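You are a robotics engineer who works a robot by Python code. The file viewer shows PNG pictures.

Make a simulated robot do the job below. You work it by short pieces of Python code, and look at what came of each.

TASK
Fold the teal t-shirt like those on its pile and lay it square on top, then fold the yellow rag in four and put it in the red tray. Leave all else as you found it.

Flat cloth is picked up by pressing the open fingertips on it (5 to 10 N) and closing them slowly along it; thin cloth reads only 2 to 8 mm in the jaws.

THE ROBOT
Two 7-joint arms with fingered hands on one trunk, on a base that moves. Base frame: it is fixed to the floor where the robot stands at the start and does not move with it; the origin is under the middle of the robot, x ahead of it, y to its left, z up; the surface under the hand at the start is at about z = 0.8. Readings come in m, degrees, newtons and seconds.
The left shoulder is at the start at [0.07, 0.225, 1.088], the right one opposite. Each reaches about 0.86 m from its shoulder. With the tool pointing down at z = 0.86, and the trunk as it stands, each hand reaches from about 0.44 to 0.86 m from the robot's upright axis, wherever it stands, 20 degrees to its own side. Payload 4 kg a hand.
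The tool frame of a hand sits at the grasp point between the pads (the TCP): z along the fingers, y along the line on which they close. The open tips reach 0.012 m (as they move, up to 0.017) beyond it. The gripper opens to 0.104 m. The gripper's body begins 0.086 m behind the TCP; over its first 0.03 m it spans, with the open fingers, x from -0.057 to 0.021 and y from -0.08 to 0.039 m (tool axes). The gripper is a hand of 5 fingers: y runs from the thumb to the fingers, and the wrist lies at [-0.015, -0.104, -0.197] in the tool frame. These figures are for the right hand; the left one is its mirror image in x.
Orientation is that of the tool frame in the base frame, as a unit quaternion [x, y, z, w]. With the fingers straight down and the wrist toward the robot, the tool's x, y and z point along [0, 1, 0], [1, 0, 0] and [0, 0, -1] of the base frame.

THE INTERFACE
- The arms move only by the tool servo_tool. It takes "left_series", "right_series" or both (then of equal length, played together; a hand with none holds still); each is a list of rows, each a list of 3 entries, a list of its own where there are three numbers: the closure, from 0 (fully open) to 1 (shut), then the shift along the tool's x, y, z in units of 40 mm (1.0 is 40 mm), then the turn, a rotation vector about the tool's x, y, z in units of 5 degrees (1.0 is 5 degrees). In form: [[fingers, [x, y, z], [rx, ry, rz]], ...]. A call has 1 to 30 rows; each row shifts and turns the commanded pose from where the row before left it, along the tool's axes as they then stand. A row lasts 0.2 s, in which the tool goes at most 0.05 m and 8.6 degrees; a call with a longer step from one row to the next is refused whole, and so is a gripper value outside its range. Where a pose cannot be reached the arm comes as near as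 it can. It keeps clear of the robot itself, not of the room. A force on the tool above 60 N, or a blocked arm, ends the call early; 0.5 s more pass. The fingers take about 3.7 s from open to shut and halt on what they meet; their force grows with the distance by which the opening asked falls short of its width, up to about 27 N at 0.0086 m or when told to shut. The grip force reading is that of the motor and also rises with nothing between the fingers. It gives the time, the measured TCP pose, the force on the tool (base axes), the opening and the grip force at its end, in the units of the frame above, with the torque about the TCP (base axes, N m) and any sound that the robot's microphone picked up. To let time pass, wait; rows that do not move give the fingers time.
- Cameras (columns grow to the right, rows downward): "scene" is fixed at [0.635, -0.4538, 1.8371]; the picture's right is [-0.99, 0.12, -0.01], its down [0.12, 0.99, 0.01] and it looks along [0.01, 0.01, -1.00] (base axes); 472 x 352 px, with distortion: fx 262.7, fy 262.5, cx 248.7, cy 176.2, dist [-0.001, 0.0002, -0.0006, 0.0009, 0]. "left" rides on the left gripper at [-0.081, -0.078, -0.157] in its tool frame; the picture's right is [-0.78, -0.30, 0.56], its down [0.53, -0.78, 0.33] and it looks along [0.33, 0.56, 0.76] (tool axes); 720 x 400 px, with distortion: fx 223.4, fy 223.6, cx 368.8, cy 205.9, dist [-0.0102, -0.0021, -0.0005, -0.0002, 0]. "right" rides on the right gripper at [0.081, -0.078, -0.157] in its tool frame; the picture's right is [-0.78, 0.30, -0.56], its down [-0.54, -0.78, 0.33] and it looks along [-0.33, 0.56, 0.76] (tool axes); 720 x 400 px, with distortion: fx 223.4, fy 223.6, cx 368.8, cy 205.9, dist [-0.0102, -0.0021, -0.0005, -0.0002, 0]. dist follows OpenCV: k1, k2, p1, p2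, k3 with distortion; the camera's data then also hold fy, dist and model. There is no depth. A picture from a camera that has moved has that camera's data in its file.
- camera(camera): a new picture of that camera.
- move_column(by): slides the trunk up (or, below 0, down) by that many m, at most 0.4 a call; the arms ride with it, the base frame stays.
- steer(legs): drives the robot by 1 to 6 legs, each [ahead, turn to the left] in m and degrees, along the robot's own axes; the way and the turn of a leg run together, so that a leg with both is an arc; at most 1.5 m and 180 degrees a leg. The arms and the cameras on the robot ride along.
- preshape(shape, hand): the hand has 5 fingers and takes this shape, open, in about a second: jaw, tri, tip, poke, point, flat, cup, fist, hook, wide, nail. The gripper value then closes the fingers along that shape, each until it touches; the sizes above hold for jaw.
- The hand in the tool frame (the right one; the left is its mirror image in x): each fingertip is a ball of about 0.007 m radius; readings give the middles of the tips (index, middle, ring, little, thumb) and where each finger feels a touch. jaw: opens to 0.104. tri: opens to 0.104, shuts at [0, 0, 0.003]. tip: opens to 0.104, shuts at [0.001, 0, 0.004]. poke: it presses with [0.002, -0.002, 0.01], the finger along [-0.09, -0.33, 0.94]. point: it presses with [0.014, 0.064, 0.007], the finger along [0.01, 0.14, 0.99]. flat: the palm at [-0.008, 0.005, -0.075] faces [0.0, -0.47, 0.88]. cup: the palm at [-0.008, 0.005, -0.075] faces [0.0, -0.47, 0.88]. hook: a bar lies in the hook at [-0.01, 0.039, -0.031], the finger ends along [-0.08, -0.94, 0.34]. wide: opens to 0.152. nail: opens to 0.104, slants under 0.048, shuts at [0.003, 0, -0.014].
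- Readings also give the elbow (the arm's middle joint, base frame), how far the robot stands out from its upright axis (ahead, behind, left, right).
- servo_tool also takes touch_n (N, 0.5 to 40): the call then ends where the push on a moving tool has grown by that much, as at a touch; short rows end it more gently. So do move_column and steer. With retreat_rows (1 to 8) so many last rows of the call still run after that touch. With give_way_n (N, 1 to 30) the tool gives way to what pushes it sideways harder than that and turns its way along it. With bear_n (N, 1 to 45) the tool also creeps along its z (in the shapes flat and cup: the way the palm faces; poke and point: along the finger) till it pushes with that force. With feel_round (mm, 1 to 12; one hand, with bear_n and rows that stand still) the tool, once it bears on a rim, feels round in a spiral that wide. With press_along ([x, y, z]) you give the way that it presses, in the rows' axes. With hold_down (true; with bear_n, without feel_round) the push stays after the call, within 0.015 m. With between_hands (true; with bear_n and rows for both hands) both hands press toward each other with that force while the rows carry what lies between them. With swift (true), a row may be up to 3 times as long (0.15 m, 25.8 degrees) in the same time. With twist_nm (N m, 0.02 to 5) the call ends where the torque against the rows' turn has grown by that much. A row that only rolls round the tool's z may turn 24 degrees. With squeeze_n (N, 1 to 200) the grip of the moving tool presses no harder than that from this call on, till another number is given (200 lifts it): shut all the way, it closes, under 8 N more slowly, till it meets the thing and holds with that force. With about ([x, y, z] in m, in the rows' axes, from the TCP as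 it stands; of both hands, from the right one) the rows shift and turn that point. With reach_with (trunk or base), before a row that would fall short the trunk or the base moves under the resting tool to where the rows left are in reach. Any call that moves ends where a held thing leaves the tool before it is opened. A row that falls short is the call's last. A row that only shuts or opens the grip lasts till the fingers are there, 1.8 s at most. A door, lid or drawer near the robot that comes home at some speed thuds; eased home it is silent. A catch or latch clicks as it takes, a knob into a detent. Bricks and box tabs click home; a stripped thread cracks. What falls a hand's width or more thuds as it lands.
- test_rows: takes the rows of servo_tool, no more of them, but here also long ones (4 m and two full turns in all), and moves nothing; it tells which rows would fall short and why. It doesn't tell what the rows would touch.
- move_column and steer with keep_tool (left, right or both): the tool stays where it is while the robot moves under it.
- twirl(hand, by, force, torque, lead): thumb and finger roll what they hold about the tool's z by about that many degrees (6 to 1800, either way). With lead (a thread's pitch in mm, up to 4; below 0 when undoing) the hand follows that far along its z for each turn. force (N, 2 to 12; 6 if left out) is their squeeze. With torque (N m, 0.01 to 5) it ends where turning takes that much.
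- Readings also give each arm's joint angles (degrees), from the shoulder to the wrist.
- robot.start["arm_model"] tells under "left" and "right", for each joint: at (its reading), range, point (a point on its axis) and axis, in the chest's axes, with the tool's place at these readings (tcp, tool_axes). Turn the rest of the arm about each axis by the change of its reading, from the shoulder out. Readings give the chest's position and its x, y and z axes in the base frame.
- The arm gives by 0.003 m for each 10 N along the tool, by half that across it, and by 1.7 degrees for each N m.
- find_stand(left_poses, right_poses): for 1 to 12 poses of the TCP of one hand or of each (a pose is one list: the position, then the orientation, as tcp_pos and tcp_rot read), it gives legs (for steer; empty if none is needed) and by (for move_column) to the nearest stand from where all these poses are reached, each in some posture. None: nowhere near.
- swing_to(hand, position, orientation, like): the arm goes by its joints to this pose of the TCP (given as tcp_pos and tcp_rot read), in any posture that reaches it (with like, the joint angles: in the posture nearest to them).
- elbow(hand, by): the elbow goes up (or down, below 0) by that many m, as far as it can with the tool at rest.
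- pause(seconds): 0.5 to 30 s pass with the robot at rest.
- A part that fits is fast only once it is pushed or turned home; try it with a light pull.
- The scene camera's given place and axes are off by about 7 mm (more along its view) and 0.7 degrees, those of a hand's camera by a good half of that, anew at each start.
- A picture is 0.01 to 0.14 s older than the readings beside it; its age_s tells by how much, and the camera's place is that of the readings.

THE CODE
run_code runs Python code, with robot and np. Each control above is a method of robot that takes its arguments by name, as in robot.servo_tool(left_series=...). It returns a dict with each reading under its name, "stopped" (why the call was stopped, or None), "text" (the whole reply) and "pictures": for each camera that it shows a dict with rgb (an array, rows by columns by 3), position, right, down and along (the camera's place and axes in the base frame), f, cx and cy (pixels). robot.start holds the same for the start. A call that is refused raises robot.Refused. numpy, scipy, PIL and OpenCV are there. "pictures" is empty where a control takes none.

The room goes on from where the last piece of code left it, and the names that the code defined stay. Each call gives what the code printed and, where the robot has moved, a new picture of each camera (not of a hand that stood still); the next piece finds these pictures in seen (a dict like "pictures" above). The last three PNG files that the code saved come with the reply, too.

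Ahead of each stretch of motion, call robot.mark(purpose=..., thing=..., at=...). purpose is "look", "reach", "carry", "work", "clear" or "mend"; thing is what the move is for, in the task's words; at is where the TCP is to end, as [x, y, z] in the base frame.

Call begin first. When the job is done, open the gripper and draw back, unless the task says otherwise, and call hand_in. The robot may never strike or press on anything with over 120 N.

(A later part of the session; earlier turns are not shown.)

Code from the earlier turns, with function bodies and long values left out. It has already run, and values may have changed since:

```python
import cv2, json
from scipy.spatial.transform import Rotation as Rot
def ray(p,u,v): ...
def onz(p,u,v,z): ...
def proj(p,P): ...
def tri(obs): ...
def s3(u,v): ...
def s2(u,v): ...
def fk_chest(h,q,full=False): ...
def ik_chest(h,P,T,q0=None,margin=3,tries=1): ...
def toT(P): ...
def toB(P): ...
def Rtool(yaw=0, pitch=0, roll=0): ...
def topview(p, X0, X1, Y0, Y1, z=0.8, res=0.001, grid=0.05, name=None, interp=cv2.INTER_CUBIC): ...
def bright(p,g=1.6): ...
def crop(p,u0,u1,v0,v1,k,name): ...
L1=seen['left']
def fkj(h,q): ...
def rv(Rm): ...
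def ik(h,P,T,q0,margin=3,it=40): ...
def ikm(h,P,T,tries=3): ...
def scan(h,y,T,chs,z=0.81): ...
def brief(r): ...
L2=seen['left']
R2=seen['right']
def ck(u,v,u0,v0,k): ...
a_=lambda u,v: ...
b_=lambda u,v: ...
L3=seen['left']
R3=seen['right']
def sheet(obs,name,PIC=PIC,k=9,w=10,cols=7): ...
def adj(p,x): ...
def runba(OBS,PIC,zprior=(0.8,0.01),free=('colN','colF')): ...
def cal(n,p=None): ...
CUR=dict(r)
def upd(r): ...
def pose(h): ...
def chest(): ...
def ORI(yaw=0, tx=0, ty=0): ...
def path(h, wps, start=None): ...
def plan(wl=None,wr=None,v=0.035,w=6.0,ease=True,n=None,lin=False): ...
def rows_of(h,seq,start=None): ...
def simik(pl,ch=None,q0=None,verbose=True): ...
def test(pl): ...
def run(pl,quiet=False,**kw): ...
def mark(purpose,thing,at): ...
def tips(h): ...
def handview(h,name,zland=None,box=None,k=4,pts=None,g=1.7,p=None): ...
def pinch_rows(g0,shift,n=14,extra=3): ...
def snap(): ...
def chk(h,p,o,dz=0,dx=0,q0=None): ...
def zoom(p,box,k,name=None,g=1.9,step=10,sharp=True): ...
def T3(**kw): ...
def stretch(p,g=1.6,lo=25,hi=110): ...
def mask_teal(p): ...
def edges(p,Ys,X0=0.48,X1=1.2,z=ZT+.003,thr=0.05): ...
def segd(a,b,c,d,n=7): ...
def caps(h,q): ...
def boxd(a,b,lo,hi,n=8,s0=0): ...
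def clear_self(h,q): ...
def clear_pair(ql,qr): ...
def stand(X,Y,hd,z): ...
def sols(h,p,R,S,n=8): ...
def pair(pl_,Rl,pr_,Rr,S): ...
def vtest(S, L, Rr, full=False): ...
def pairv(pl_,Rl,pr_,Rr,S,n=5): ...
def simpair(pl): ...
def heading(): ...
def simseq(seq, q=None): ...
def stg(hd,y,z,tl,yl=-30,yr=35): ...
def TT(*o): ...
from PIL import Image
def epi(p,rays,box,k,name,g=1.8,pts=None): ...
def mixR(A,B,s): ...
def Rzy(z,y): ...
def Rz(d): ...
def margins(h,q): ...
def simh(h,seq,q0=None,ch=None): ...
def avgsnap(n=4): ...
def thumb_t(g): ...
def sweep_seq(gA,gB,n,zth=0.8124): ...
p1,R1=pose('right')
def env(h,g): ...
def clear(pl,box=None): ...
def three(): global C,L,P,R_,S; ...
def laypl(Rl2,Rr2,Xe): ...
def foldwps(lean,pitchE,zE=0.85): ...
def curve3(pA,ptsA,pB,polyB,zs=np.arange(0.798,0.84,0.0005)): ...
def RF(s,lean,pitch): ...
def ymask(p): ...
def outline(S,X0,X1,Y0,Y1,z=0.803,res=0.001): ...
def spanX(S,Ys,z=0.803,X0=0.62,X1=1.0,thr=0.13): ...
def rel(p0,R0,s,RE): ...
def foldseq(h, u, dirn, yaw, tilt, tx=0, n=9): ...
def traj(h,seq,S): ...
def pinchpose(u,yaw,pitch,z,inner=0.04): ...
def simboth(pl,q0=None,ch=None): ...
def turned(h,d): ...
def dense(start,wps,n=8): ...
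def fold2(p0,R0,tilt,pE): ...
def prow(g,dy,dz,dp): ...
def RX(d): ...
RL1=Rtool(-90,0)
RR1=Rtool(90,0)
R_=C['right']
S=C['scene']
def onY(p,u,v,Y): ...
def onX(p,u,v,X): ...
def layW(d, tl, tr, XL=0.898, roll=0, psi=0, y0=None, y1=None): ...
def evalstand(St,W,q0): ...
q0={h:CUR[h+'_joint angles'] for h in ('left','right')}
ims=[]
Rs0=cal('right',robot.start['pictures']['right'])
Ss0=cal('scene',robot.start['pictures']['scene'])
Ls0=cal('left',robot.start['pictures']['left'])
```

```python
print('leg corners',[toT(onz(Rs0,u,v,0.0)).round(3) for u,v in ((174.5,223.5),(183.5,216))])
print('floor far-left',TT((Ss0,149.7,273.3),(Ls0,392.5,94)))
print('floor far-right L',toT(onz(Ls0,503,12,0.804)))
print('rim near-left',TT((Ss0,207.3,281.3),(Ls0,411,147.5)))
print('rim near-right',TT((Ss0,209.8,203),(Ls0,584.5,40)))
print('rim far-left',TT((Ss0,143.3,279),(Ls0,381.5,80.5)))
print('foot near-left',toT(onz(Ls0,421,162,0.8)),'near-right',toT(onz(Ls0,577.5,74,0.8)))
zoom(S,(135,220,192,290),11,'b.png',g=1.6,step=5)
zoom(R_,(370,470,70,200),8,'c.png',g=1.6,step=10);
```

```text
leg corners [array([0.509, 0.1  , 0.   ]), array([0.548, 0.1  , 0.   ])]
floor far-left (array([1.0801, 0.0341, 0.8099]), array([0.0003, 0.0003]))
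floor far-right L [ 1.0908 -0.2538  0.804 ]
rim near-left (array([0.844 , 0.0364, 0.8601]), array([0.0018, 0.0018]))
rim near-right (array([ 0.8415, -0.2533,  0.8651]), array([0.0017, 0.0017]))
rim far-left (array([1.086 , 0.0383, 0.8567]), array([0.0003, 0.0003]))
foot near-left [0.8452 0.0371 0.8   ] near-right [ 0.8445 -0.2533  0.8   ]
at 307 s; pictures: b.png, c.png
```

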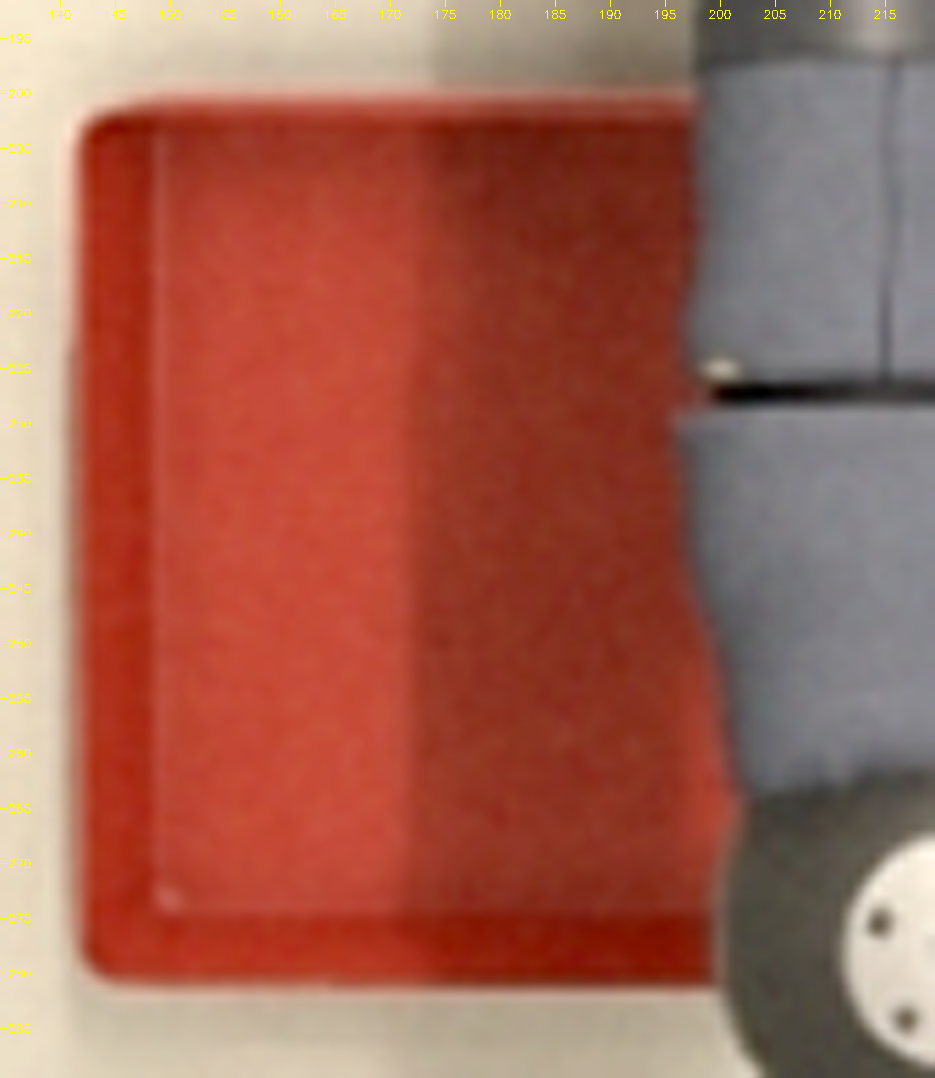

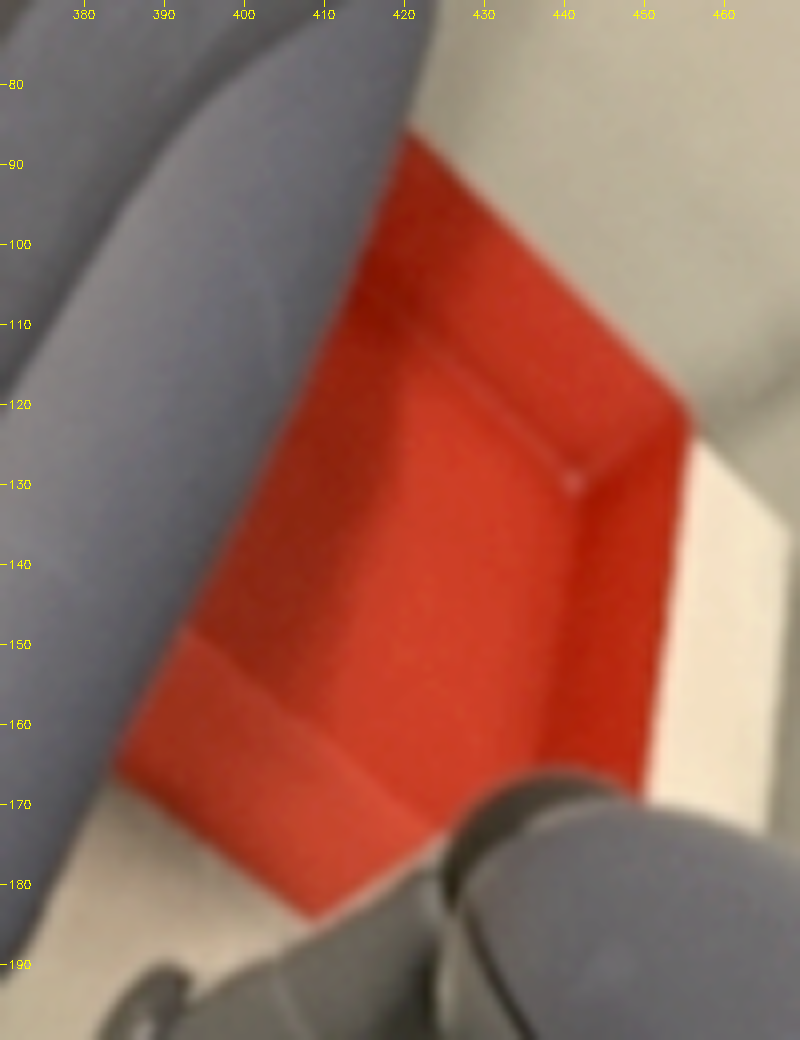

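```python
for tl_,tr_ in ((25,38),(32,42)):
    W=layW(-1,tl_,tr_,XL=0.90,y0=-0.02,y1=-0.14);rs=[]
    for by in (-0.27,-0.24,-0.21,-0.18):
        for hd in (14,17,20,23,26):
            for cz in (1.15,1.22):
                res,cp_,Q=evalstand(stand(0.345,by,hd,cz),W,q0)
                rs.append((max(res['left'][1],res['right'][1])+max(res['left'][0],res['right'][0]),by,hd,cz,np.round(res['left'],3),np.round(res['right'],3),round(cp_,3)))
    rs.sort(key=lambda x:x[0]);print('tilts',tl_,tr_)
    for x in rs[:14]: print(round(x[0],3),*x[1:])
    clear({h:dense(W[h][0],W[h][1:]) for h in W},box=np.array([[0.84,-0.26,0.79],[1.1,-0.252,0.862]]))
```

```text
tilts 25 38
0.608 -0.18 17 1.15 [0.    0.604 0.041 9.392 0.217 1.135] [ 0.     0.608  0.087 27.549 -0.329  1.044] 0.026
0.609 -0.21 20 1.15 [0.    0.608 0.04  8.75  0.187 1.133] [ 0.     0.609  0.088 26.728 -0.337  1.043] 0.026
0.613 -0.24 23 1.15 [0.    0.613 0.037 7.663 0.152 1.13 ] [ 0.     0.611  0.088 25.969 -0.344  1.042] 0.026
0.616 -0.18 20 1.15 [0.    0.616 0.029 3.666 0.204 1.129] [ 0.     0.596  0.097 26.105 -0.339  1.048] 0.026
0.619 -0.24 20 1.22 [0.    0.615 0.04  9.988 0.168 1.16 ] [ 0.     0.618  0.081 27.129 -0.334  1.069] 0.026
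0.62 -0.21 23 1.15 [0.    0.619 0.028 3.    0.172 1.126] [ 0.     0.597  0.098 25.241 -0.347  1.047] 0.026
0.62 -0.18 14 1.15 [ 0.     0.593  0.052 14.675  0.228  1.14 ] [ 0.     0.62   0.076 28.268 -0.316  1.041] 0.026
0.621 -0.18 17 1.22 [0.    0.619 0.032 6.006 0.217 1.16 ] [ 0.     0.621  0.091 27.164 -0.33   1.073] 0.026
0.621 -0.21 17 1.15 [ 0.     0.596  0.051 14.147  0.2    1.138] [ 0.     0.621  0.076 28.127 -0.325  1.04 ] 0.026
0.622 -0.27 23 1.22 [0.    0.622 0.036 8.279 0.13  1.157] [ 0.     0.621  0.081 26.584 -0.339  1.068] 0.026
0.622 -0.21 20 1.22 [0.    0.622 0.03  5.168 0.187 1.157] [ 0.     0.613  0.092 26.418 -0.338  1.072] 0.026
0.623 -0.24 20 1.15 [ 0.     0.601  0.049 13.252  0.168  1.135] [ 0.     0.623  0.076 27.415 -0.331  1.039] 0.026
0.623 -0.21 17 1.22 [ 0.     0.611  0.043 11.074  0.2    1.163] [ 0.     0.623  0.081 27.76  -0.327  1.071] 0.026
0.624 -0.24 26 1.15 [0.001 0.623 0.026 3.    0.133 1.096] [ 0.     0.599  0.098 24.448 -0.353  1.046] 0.026
{'left': ('tray 0.044 at 31', 'lowest 0.821'), 'right': ('tray 0.010 at 31', 'lowest 0.820')}
tilts 32 42
0.614 -0.18 17 1.15 [0.    0.614 0.031 4.141 0.217 1.136] [ 0.     0.608  0.087 27.549 -0.329  1.033] 0.026
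0.616 -0.21 20 1.15 [0.    0.616 0.03  3.745 0.187 1.134] [ 0.     0.609  0.088 26.728 -0.337  1.031] 0.026
0.619 -0.24 23 1.15 [0.    0.619 0.028 3.    0.152 1.131] [ 0.     0.611  0.088 25.969 -0.344  1.029] 0.026
0.62 -0.18 14 1.15 [0.    0.602 0.042 9.638 0.228 1.142] [ 0.     0.62   0.076 28.268 -0.316  1.03 ] 0.026
0.621 -0.21 17 1.15 [0.    0.604 0.041 9.332 0.2   1.141] [ 0.     0.621  0.076 28.127 -0.325  1.028] 0.026
0.622 -0.18 20 1.15 [0.007 0.616 0.026 3.    0.204 1.094] [ 0.     0.596  0.097 26.105 -0.339  1.037] 0.026
0.623 -0.24 20 1.15 [0.    0.607 0.04  8.676 0.168 1.138] [ 0.     0.623  0.076 27.415 -0.331  1.027] 0.026
0.623 -0.24 20 1.22 [0.    0.622 0.031 5.215 0.168 1.162] [ 0.     0.623  0.081 27.129 -0.334  1.059] 0.026
0.624 -0.21 23 1.15 [0.008 0.616 0.026 3.    0.172 1.094] [ 0.     0.597  0.098 25.241 -0.347  1.035] 0.026
0.624 -0.27 26 1.15 [0.    0.624 0.026 3.    0.109 1.098] [ 0.     0.614  0.088 25.292 -0.349  1.027] 0.026
0.626 -0.27 23 1.15 [0.    0.612 0.037 7.575 0.13  1.135] [ 0.     0.626  0.076 26.785 -0.335  1.024] 0.026
0.627 -0.27 23 1.22 [0.    0.626 0.027 3.769 0.13  1.158] [ 0.     0.621  0.081 26.584 -0.339  1.057] 0.026
0.628 -0.21 20 1.22 [0.003 0.626 0.022 3.    0.187 1.125] [ 0.     0.62   0.092 26.418 -0.338  1.062] 0.026
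0.629 -0.24 26 1.15 [0.01  0.619 0.026 3.    0.133 1.094] [ 0.     0.599  0.098 24.448 -0.353  1.034] 0.026
{'left': ('tray 0.036 at 31', 'lowest 0.820'), 'right': ('tray 0.008 at 31', 'lowest 0.820')}
at 307 s; pictures: none, as the robot has not moved
```

```python
def mapped(W,St):
    c0,R0c_=chest();c1,R1c_=St;M=R0c_@R1c_.T
    return {h:[(c0+M@(np.array(p)-c1),M@R,g) for p,R,g in W[h]] for h in W}
def tst(W,St):
    Wm=mapped(W,St)
    pl={h:dense((*pose(h),1.0),Wm[h],n=3) for h in Wm}
    t=robot.test_rows(**{h+'_series':rows_of(h,seq)[:30] for h,seq in pl.items()})
    return t['text'][:420].replace('\n',' | ')
for St in ((0.345,-0.24,20,1.218),(0.335,-0.24,20,1.218),(0.345,-0.21,20,1.15),(0.345,-0.21,18,1.218)):
    for tl_,tr_ in ((25,38),(32,42)):
        print(St,tl_,tr_,tst(layW(-1,tl_,tr_,XL=0.90,y0=-0.02,y1=-0.14),stand(*St)))
```

```text
(0.345, -0.24, 20, 1.218) 25 38 every row is in reach | left fingertips at the last pose, as now bent (base frame): [[0.773, -0.692, 0.829], [0.788, -0.702, 0.831], [0.803, -0.71, 0.835], [0.812, -0.724, 0.846], [0.785, -0.685, 0.84]] | right fingertips at the last pose, as now bent (base frame): [[0.875, -0.738, 0.843], [0.889, -0.749, 0.843], [0.899, -0.762, 0.842], [0.909, -0.776, 0.853], [0.871, -0.752, 0.837]]
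(0.345, -0.24, 20, 1.218) 32 42 every row is in reach | left fingertips at the last pose, as now bent (base frame): [[0.774, -0.691, 0.829], [0.788, -0.702, 0.83], [0.803, -0.71, 0.834], [0.811, -0.724, 0.844], [0.785, -0.686, 0.84]] | right fingertips at the last pose, as now bent (base frame): [[0.875, -0.738, 0.844], [0.889, -0.749, 0.844], [0.899, -0.762, 0.843], [0.908, -0.777, 0.854], [0.871, -0.752, 0.837]]
(0.335, -0.24, 20, 1.218) 25 38 every row is in reach | left fingertips at the last pose, as now bent (base frame): [[0.781, -0.697, 0.83], [0.796, -0.708, 0.831], [0.811, -0.716, 0.835], [0.82, -0.729, 0.846], [0.793, -0.691, 0.84]] | right fingertips at the last pose, as now bent (base frame): [[0.883, -0.743, 0.843], [0.897, -0.755, 0.843], [0.907, -0.768, 0.842], [0.917, -0.782, 0.853], [0.879, -0.758, 0.837]]
(0.335, -0.24, 20, 1.218) 32 42 every row is in reach | left fingertips at the last pose, as now bent (base frame): [[0.782, -0.697, 0.829], [0.796, -0.707, 0.83], [0.811, -0.716, 0.834], [0.819, -0.73, 0.844], [0.793, -0.691, 0.84]] | right fingertips at the last pose, as now bent (base frame): [[0.883, -0.744, 0.844], [0.897, -0.755, 0.844], [0.907, -0.768, 0.843], [0.916, -0.783, 0.854], [0.879, -0.758, 0.837]]
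(0.345, -0.21, 20, 1.15) 25 38 every row is in reach | left fingertips at the last pose, as now bent (base frame): [[0.756, -0.716, 0.897], [0.77, -0.727, 0.898], [0.785, -0.735, 0.903], [0.794, -0.748, 0.913], [0.767, -0.71, 0.907]] | right fingertips at the last pose, as now bent (base frame): [[0.858, -0.762, 0.911], [0.872, -0.773, 0.911], [0.882, -0.786, 0.91], [0.892, -0.8, 0.921], [0.854, -0.776, 0.905]]
(0.345, -0.21, 20, 1.15) 32 42 every row is in reach | left fingertips at the last pose, as now bent (base frame): [[0.756, -0.715, 0.896], [0.771, -0.726, 0.897], [0.785, -0.734, 0.902], [0.793, -0.749, 0.912], [0.767, -0.71, 0.908]] | right fingertips at the last pose, as now bent (base frame): [[0.858, -0.762, 0.912], [0.872, -0.774, 0.912], [0.882, -0.786, 0.91], [0.891, -0.801, 0.921], [0.854, -0.776, 0.905]]
(0.345, -0.21, 18, 1.218) 25 38 every row is in reach | left fingertips at the last pose, as now bent (base frame): [[0.765, -0.699, 0.829], [0.78, -0.71, 0.83], [0.795, -0.717, 0.835], [0.805, -0.73, 0.845], [0.776, -0.693, 0.839]] | right fingertips at the last pose, as now bent (base frame): [[0.868, -0.741, 0.843], [0.882, -0.752, 0.843], [0.893, -0.765, 0.842], [0.903, -0.779, 0.853], [0.864, -0.756, 0.837]]
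(0.345, -0.21, 18, 1.218) 32 42 every row is in reach | left fingertips at the last pose, as now bent (base frame): [[0.766, -0.698, 0.829], [0.78, -0.709, 0.829], [0.796, -0.717, 0.834], [0.804, -0.731, 0.844], [0.776, -0.693, 0.84]] | right fingertips at the last pose, as now bent (base frame): [[0.868, -0.742, 0.844], [0.882, -0.753, 0.844], [0.893, -0.765, 0.843], [0.903, -0.78, 0.854], [0.864, -0.756, 0.837]]
at 307 s; pictures: scene
```

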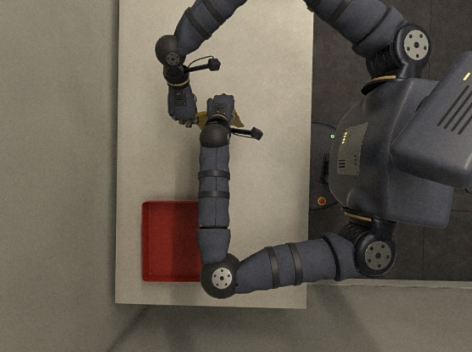

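```python
def drive(x,y,h,legs):
    out=[]
    for a,t in legs:
        tr=np.radians(t);ch_=a*(np.sinc(tr/2/np.pi));x+=ch_*np.cos(np.radians(h)+tr/2);y+=ch_*np.sin(np.radians(h)+tr/2);h+=t;out.append((round(x,3),round(y,3),round(h,1)))
    return out
b=toT([*CUR['robot x, y, heading'][:2],0]);h0=heading();print(b,h0,chest()[0])
x1,y1,_=drive(b[0],b[1],h0,[[-0.27,0]])[0]
dx,dy=0.342-x1,-0.228-y1;ang=np.degrees(np.arctan2(dy,dx));th=2*ang-20;t3=20-th
c=np.hypot(dx,dy)/np.sinc(np.radians(t3)/2/np.pi)
legs=[[-0.27,0.0],[0.0,float(th-h0)],[float(c),float(t3)]];print(legs,drive(b[0],b[1],h0,legs))
mark('carry','yellow rag',(0.955,-0.14,0.838))
r=run(plan(wl=[((0.764,-0.553,1.052),RL1,1.0)],wr=[((0.8745,-0.553,1.052),RR1,1.0)],v=0.02))
r=upd(robot.steer(legs=legs));brief(r);print(chest()[0],heading())
```

```text
[ 0.3241 -0.4146  0.    ] -7.9993289420430465 [ 0.3252 -0.4148  1.2178]
[[-0.27, 0.0], [0.0, 43.20109745385771], [0.3225443626628979, -15.20176851181467]] [(np.float64(0.057), np.float64(-0.377), np.float64(-8.0)), (np.float64(0.057), np.float64(-0.377), np.float64(35.2)), (np.float64(0.342), np.float64(-0.228), np.float64(20.0))]
t 308.3 stopped None base [0.2712, -0.451, -14.9] chest [0.2721, -0.4512, 1.22]
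  left T [ 0.7634 -0.5532  1.0518] F [ 2.4  0.3 -0.6] w 0.0088 gf 16.2 q [103.5, 21.4, -100.7, 102.5, 103.4, -45.2, -4.0]
  right T [ 0.8743 -0.5527  1.052 ] F [-1.5  1.  -0.8] w 0.0095 gf 16.2 q [108.9, 26.8, -116.5, 76.6, -34.3, 59.1, 112.1]
t 314.5 stopped None base [0.323, -0.2693, 11.4] chest [0.3283, -0.2715, 1.22]
  left T [ 0.8123 -0.1552  1.0514] F [ 1.8  1.4 -2.1] w 0.0086 gf 16.4 q [103.5, 21.5, -100.6, 102.8, 103.0, -45.1, -3.8]
  right T [ 0.9118 -0.1053  1.0513] F [-2.7  1.1  0.6] w 0.0095 gf 16.5 q [108.9, 26.5, -116.6, 76.3, -34.4, 59.4, 112.2]
[ 0.3589 -0.2295  1.22  ] 18.765016957505292
at 315 s; pictures: scene, right, left
```

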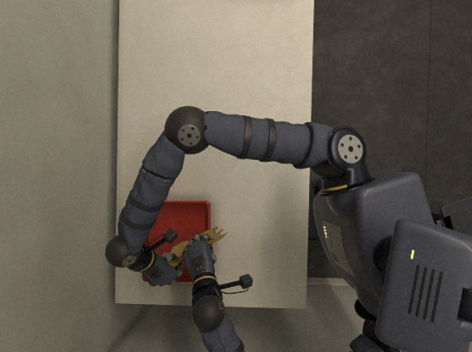

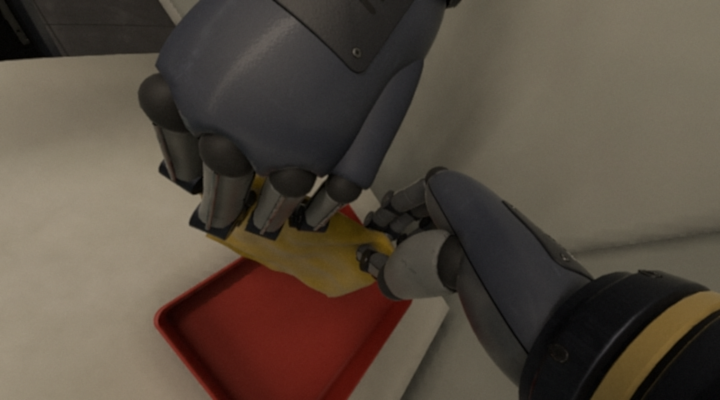

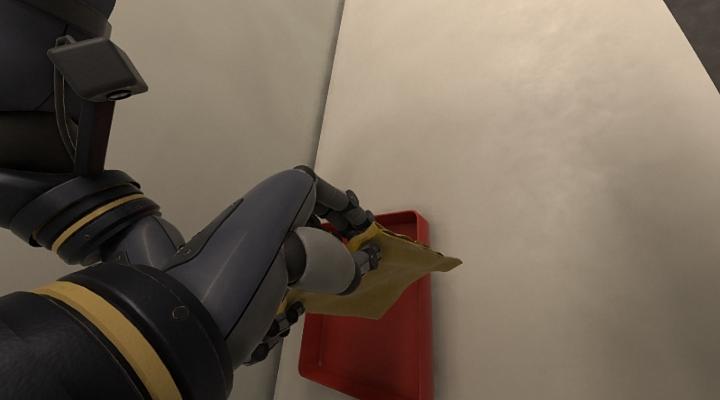

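```python
snap();P=avgsnap(4);C={c:cal(c,P[c]) for c in P};L=C['left'];R_=C['right'];S=C['scene'];P_tray0=C
def draw(p,polys,g=2.0,k=2):
    im=cv2.resize(bright(p,g)['rgb'],None,fx=k,fy=k,interpolation=cv2.INTER_CUBIC)
    for poly in polys:
        pts=np.concatenate([np.linspace(a,b,12) for a,b in zip(poly,np.roll(poly,-1,0))])
        uv=proj(p,np.array([toB(x) for x in pts]))
        for u,v in uv: cv2.circle(im,(int((u+.5)*k),int((v+.5)*k)),1,(0,255,255),-1)
    return im
rim=np.array([[0.845,-0.258,0.86],[1.095,-0.258,0.86],[1.095,0.042,0.86],[0.845,0.042,0.86]])
Image.fromarray(draw(L,[rim])).save('l.png');Image.fromarray(draw(R_,[rim])).save('r.png')
zoom(S,(135,240,195,295),10,'s.png',g=1.8,step=5);
```

```text
at 316 s; pictures: l.png, r.png, s.png
```

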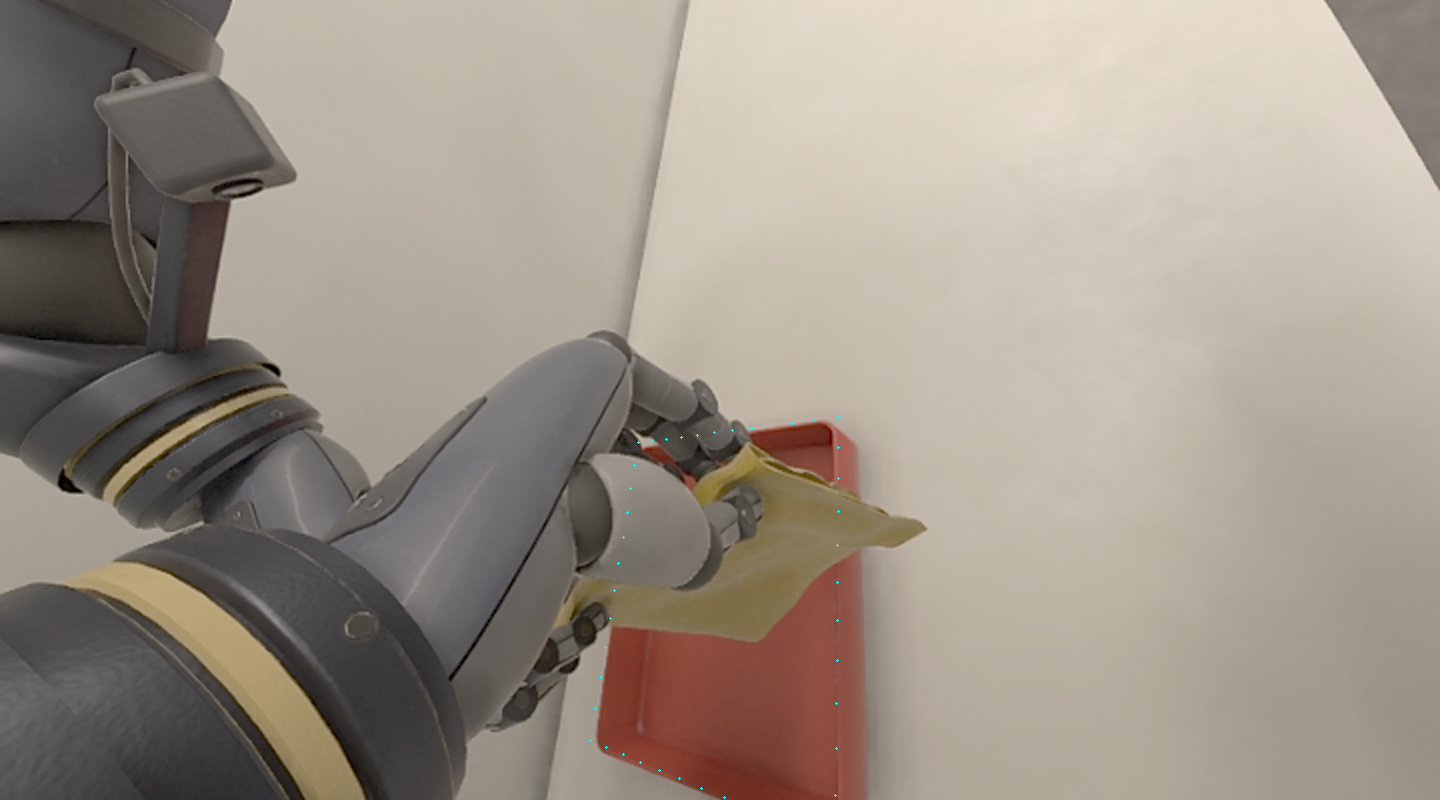

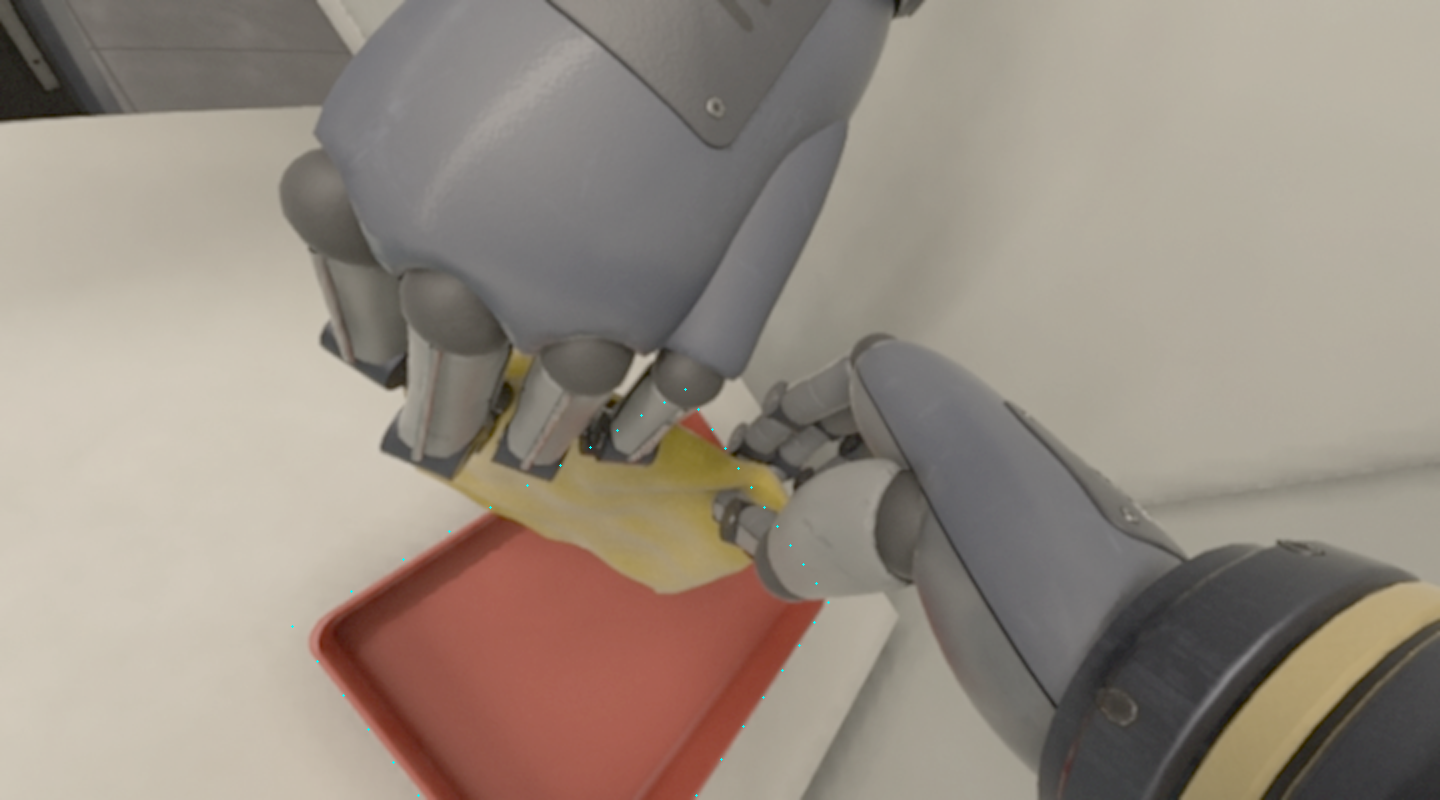

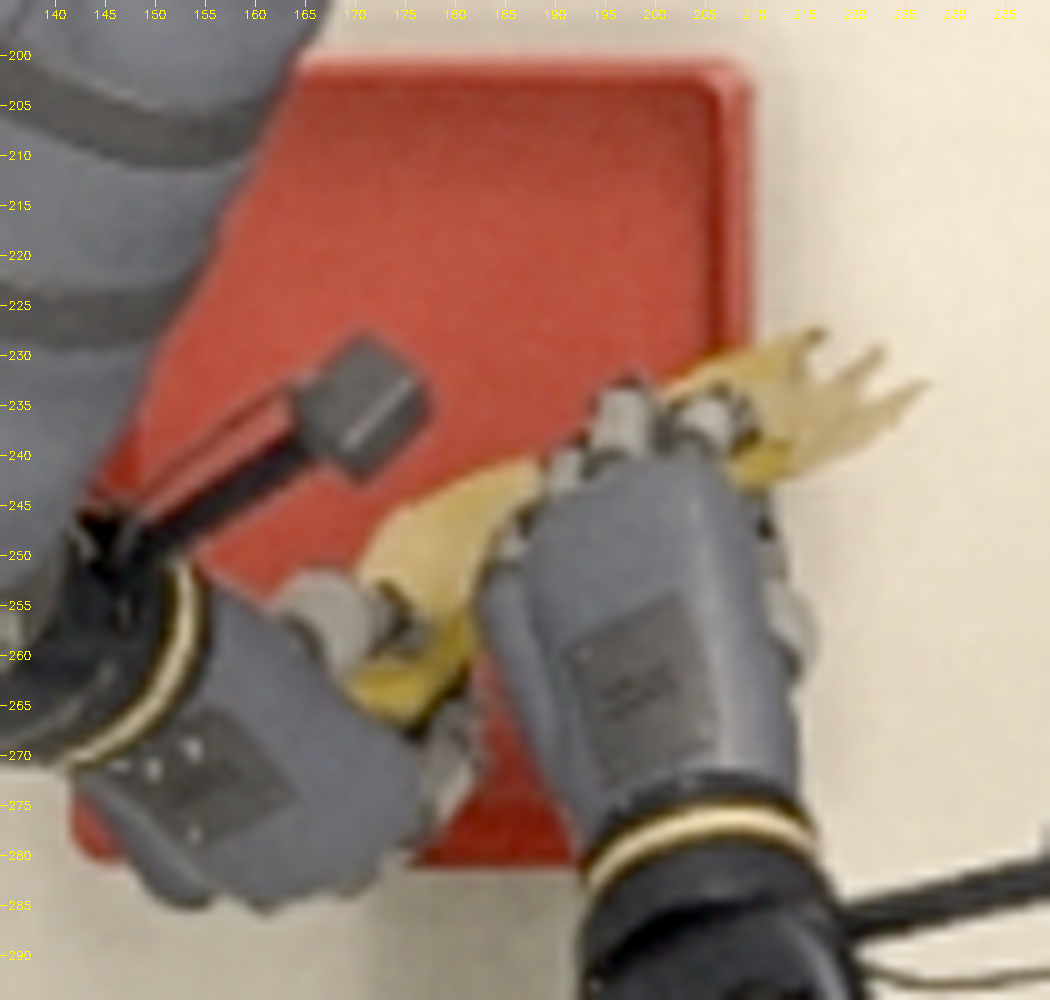

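```python
pL,RL=pose('left');pR,RR=pose('right');ex=(pR-pL)/np.linalg.norm(pR-pL);ey=np.cross([0,0,1],ex)
def loc(x): d=np.array(x)-pL;return np.round([d@ex,d@ey,d[2]],3)
for s in ((172,248),(174.5,245),(177,243.5),(180,242)):
    X,e=TT((R_,332,296.5),(S,*s));print('right leaf far',s,loc(X),e)
X,e=TT((L,463.5,264),(S,227.5,233));print('left leaf near',loc(X),e)
for s in ((217,227.5),(223,229)):
    print(s,[loc(toT(onz(S,*s,z))) for z in (0.885,0.90,0.915)])
zoom(L,(350,480,200,300),9,'l.png',g=2.0)
zoom(R_,(180,400,170,310),6,'r.png',g=2.0)
print('tray near-right',TT((L,416,211.5),(R_,155.5,320)),toT(onz(S,207.3,202.5,0.86)))
print('far-left',toT(onz(L,300,374,0.86)))
```

```text
right leaf far (172, 248) [ 0.185 -0.007 -0.207] [0.0026 0.0026]
right leaf far (174.5, 245) [ 0.125 -0.031 -0.077] [0.002 0.002]
right leaf far (177, 243.5) [ 0.092 -0.042 -0.006] [0.0057 0.0057]
right leaf far (180, 242) [ 0.054 -0.056  0.079] [0.0094 0.0094]
left leaf near [-0.041  0.019 -0.14 ] [0.0016 0.0016]
(217, 227.5) [array([-0.009, -0.011, -0.166]), array([-0.012, -0.013, -0.151]), array([-0.015, -0.015, -0.136])]
(223, 229) [array([-0.026,  0.003, -0.166]), array([-0.029,  0.001, -0.151]), array([-0.032, -0.001, -0.136])]
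tray near-right (array([ 0.8563, -0.2573,  0.8457]), array([0.0002, 0.0002])) [ 0.8504 -0.2555  0.86  ]
far-left [1.0793 0.0448 0.86  ]
at 316 s; pictures: l.png, r.png
```

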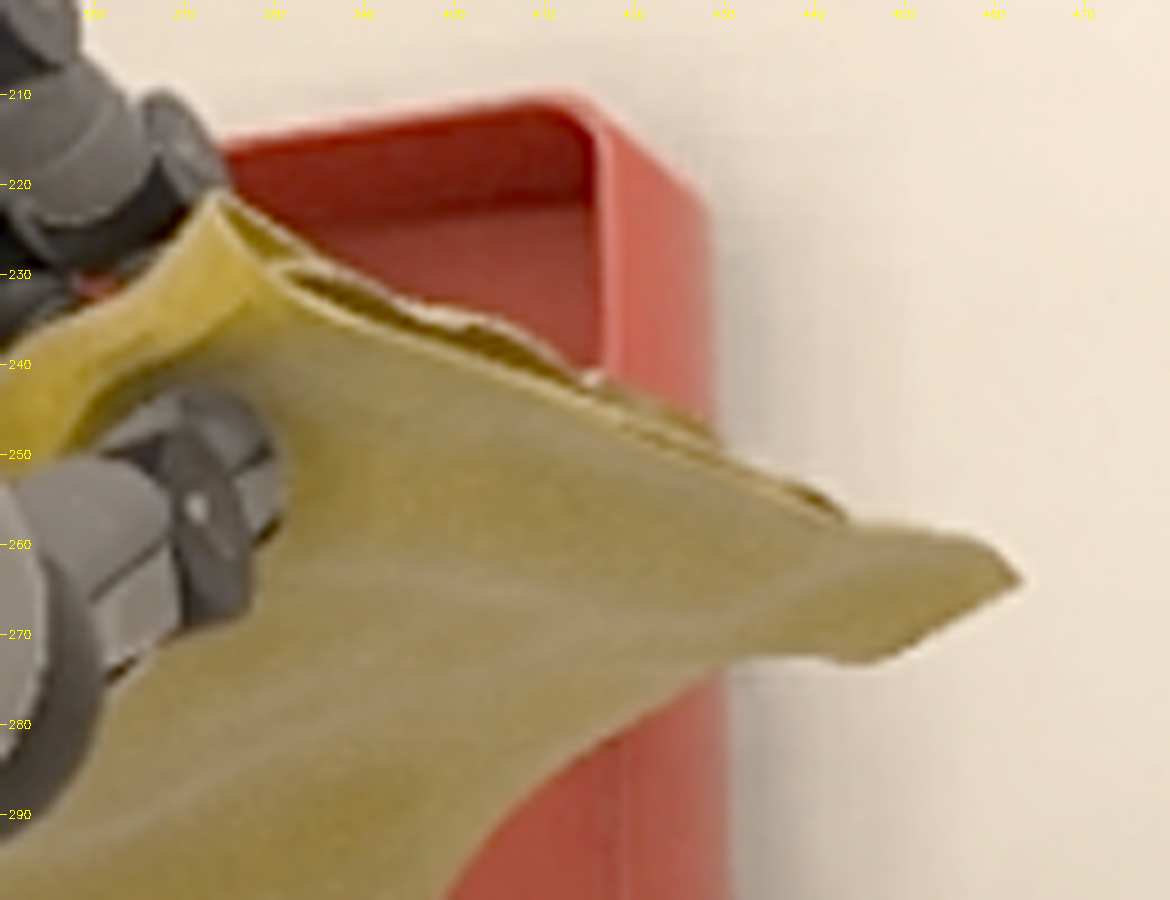

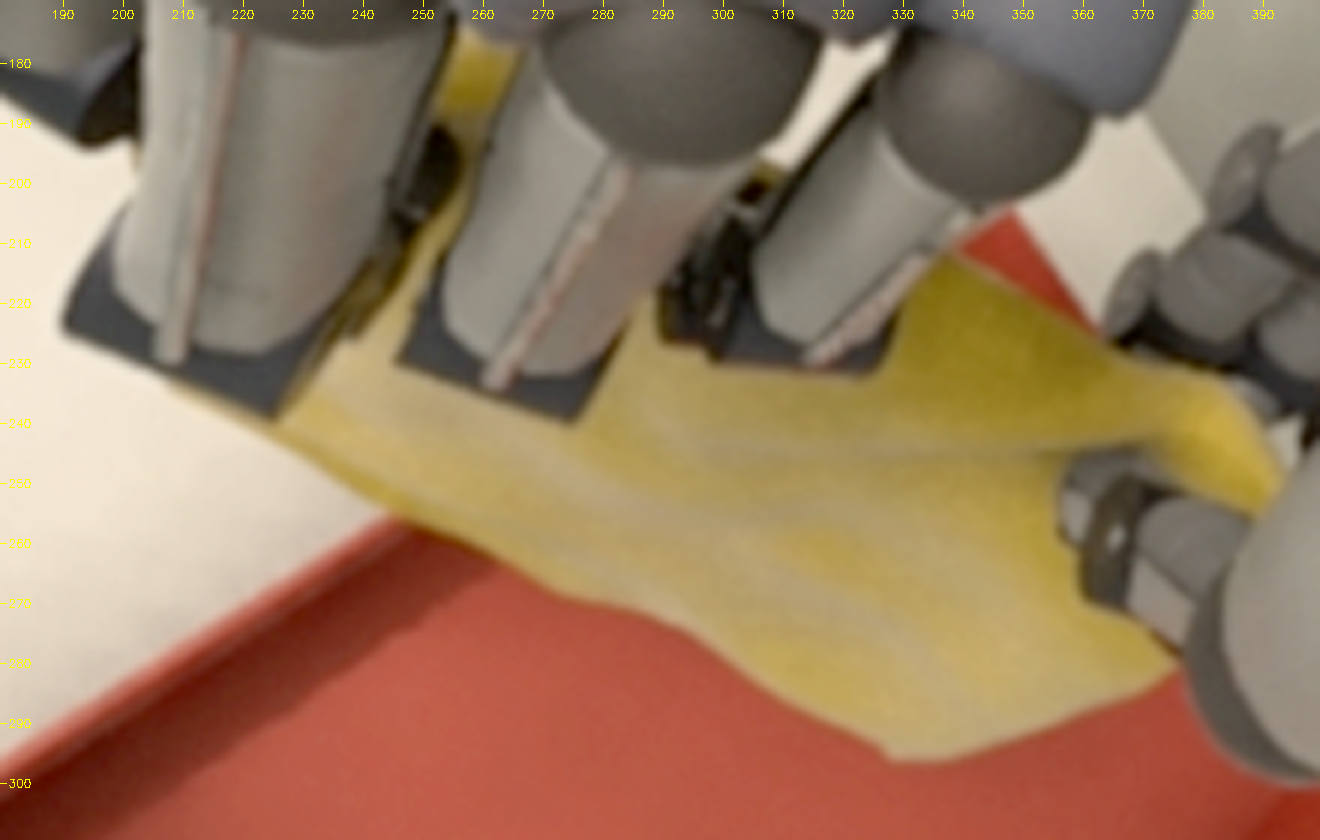

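```python
XL,XR=0.906,1.016;TL,TR=28,30
def LW(pts):
    return ([((XL,y,z),RX(TL*k)@RL1,1.0) for y,z,k in pts],[((XR,y,z),RX(TR*k)@RR1,1.0) for y,z,k in pts])
AB=[(-0.014,1.032,0.0),(-0.008,0.984,0.08)]
CF=[(-0.022,0.961,0.25),(-0.070,0.928,0.55),(-0.118,0.888,0.85),(-0.148,0.850,1.0)]
wl,wr=LW(AB+CF)
full={'left':dense((*pose('left'),1),wl,n=4),'right':dense((*pose('right'),1),wr,n=4)}
simboth(full);t=test(full)
ok='every row is in reach' in t['text']
wl,wr=LW(AB)
# keep the pair rigid on the way: an intermediate pose
mid=(pL+pR)/2;a0_=np.degrees(np.arctan2(ex[1],ex[0]));m1=(mid+np.array([0.961,-0.014,1.052]))/2+[0.004,0.006,0]
Rm_=Rz(a0_*0.45)
wl=[(m1-Rm_@[0.055,0,0],Rm_@RL1,1.0)]+wl;wr=[(m1+Rm_@[0.055,0,0],Rm_@RR1,1.0)]+wr
pl=plan(wl=wl,wr=wr,v=0.014,w=3.0)
print(len(pl['left']),np.round([np.linalg.norm(a[0]-b[0]) for a,b in zip(pl['left'],pl['right'])],3))
print([np.round(a[0],3) for a in pl['left']][::2])
t=test(pl)
if ok and 'every row is in reach' in t['text']:
    mark('carry','yellow rag',(0.961,-0.148,0.85))
    r=run(pl)
    snap();P=avgsnap(2);C={c:cal(c,P[c]) for c in P};L=C['left'];R_=C['right'];S=C['scene']
    Image.fromarray(draw(L,[rim])).save('l.png');Image.fromarray(draw(R_,[rim])).save('r.png')
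    zoom(S,(125,240,195,315),8,'s.png',g=1.8,step=5);
```

```text
left err 0.2 q [  82.  -13. -110.   45.  105.  -66.  -54.] self 0.042 mg 10
right err 0.2 q [ 65.  34. -91.  51. -17.  48.  77.] self 0.081 mg 28
pair [0.026 0.024 0.025 0.026 0.026 0.026 0.026 0.026 0.027 0.027 0.027 0.027
 0.027 0.027 0.027 0.027 0.027 0.027 0.027 0.027 0.027 0.027 0.027 0.027]
every row is in reach
left fingertips at the last pose, as now bent (base frame): [[0.872, -0.265, 0.842], [0.89, -0.267, 0.842], [0.907, -0.267, 0.846], [0.922, -0.276, 0.857], [0.881, -0.254, 0.852]]
right fingertips at the last pose, as now bent (base frame): [[0.984, -0.257, 0.854], [1.002, -0.261, 0.854], [1.017, -0.267, 0.854], [1.032, -0.274, 0.866], [0.987, -0.273, 0.85]]
20 [0.111 0.111 0.111 0.111 0.11  0.11  0.11  0.11  0.11  0.11  0.11  0.11
 0.11  0.11  0.11  0.11  0.11  0.11  0.11  0.11 ]
[array([ 0.814, -0.152,  1.051]), array([ 0.823, -0.138,  1.052]), array([ 0.836, -0.116,  1.052]), array([ 0.85 , -0.095,  1.052]), array([ 0.865, -0.073,  1.052]), array([ 0.883, -0.048,  1.048]), array([ 0.9  , -0.025,  1.041]), array([ 0.906, -0.013,  1.031]), array([ 0.906, -0.009,  1.008]), array([ 0.906, -0.008,  0.988])]
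every row is in reach
left fingertips at the last pose, as now bent (base frame): [[0.889, -0.129, 0.98], [0.907, -0.131, 0.981], [0.924, -0.129, 0.984], [0.939, -0.133, 0.996], [0.897, -0.115, 0.985]]
right fingertips at the last pose, as now bent (base frame): [[1.001, -0.118, 0.981], [1.019, -0.121, 0.982], [1.034, -0.127, 0.984], [1.05, -0.128, 0.997], [1.004, -0.133, 0.984]]
t 320.2 stopped None base [0.3229, -0.2693, 11.3] chest [0.3273, -0.2712, 1.2222]
  left T [ 0.9051 -0.0077  0.9843] F [ 2.4 -0.5 -1.3] w 0.0086 gf 16.0 q [86.4, 18.3, -90.2, 59.5, 120.7, -75.1, -72.7]
  right T [ 1.0153 -0.008   0.9836] F [-3.5  0.5  3.4] w 0.0095 gf 15.4 q [94.9, 7.3, -117.4, 41.5, -33.0, 49.5, 123.0]
at 321 s; pictures: scene, right, left, l.png, r.png, s.png
```

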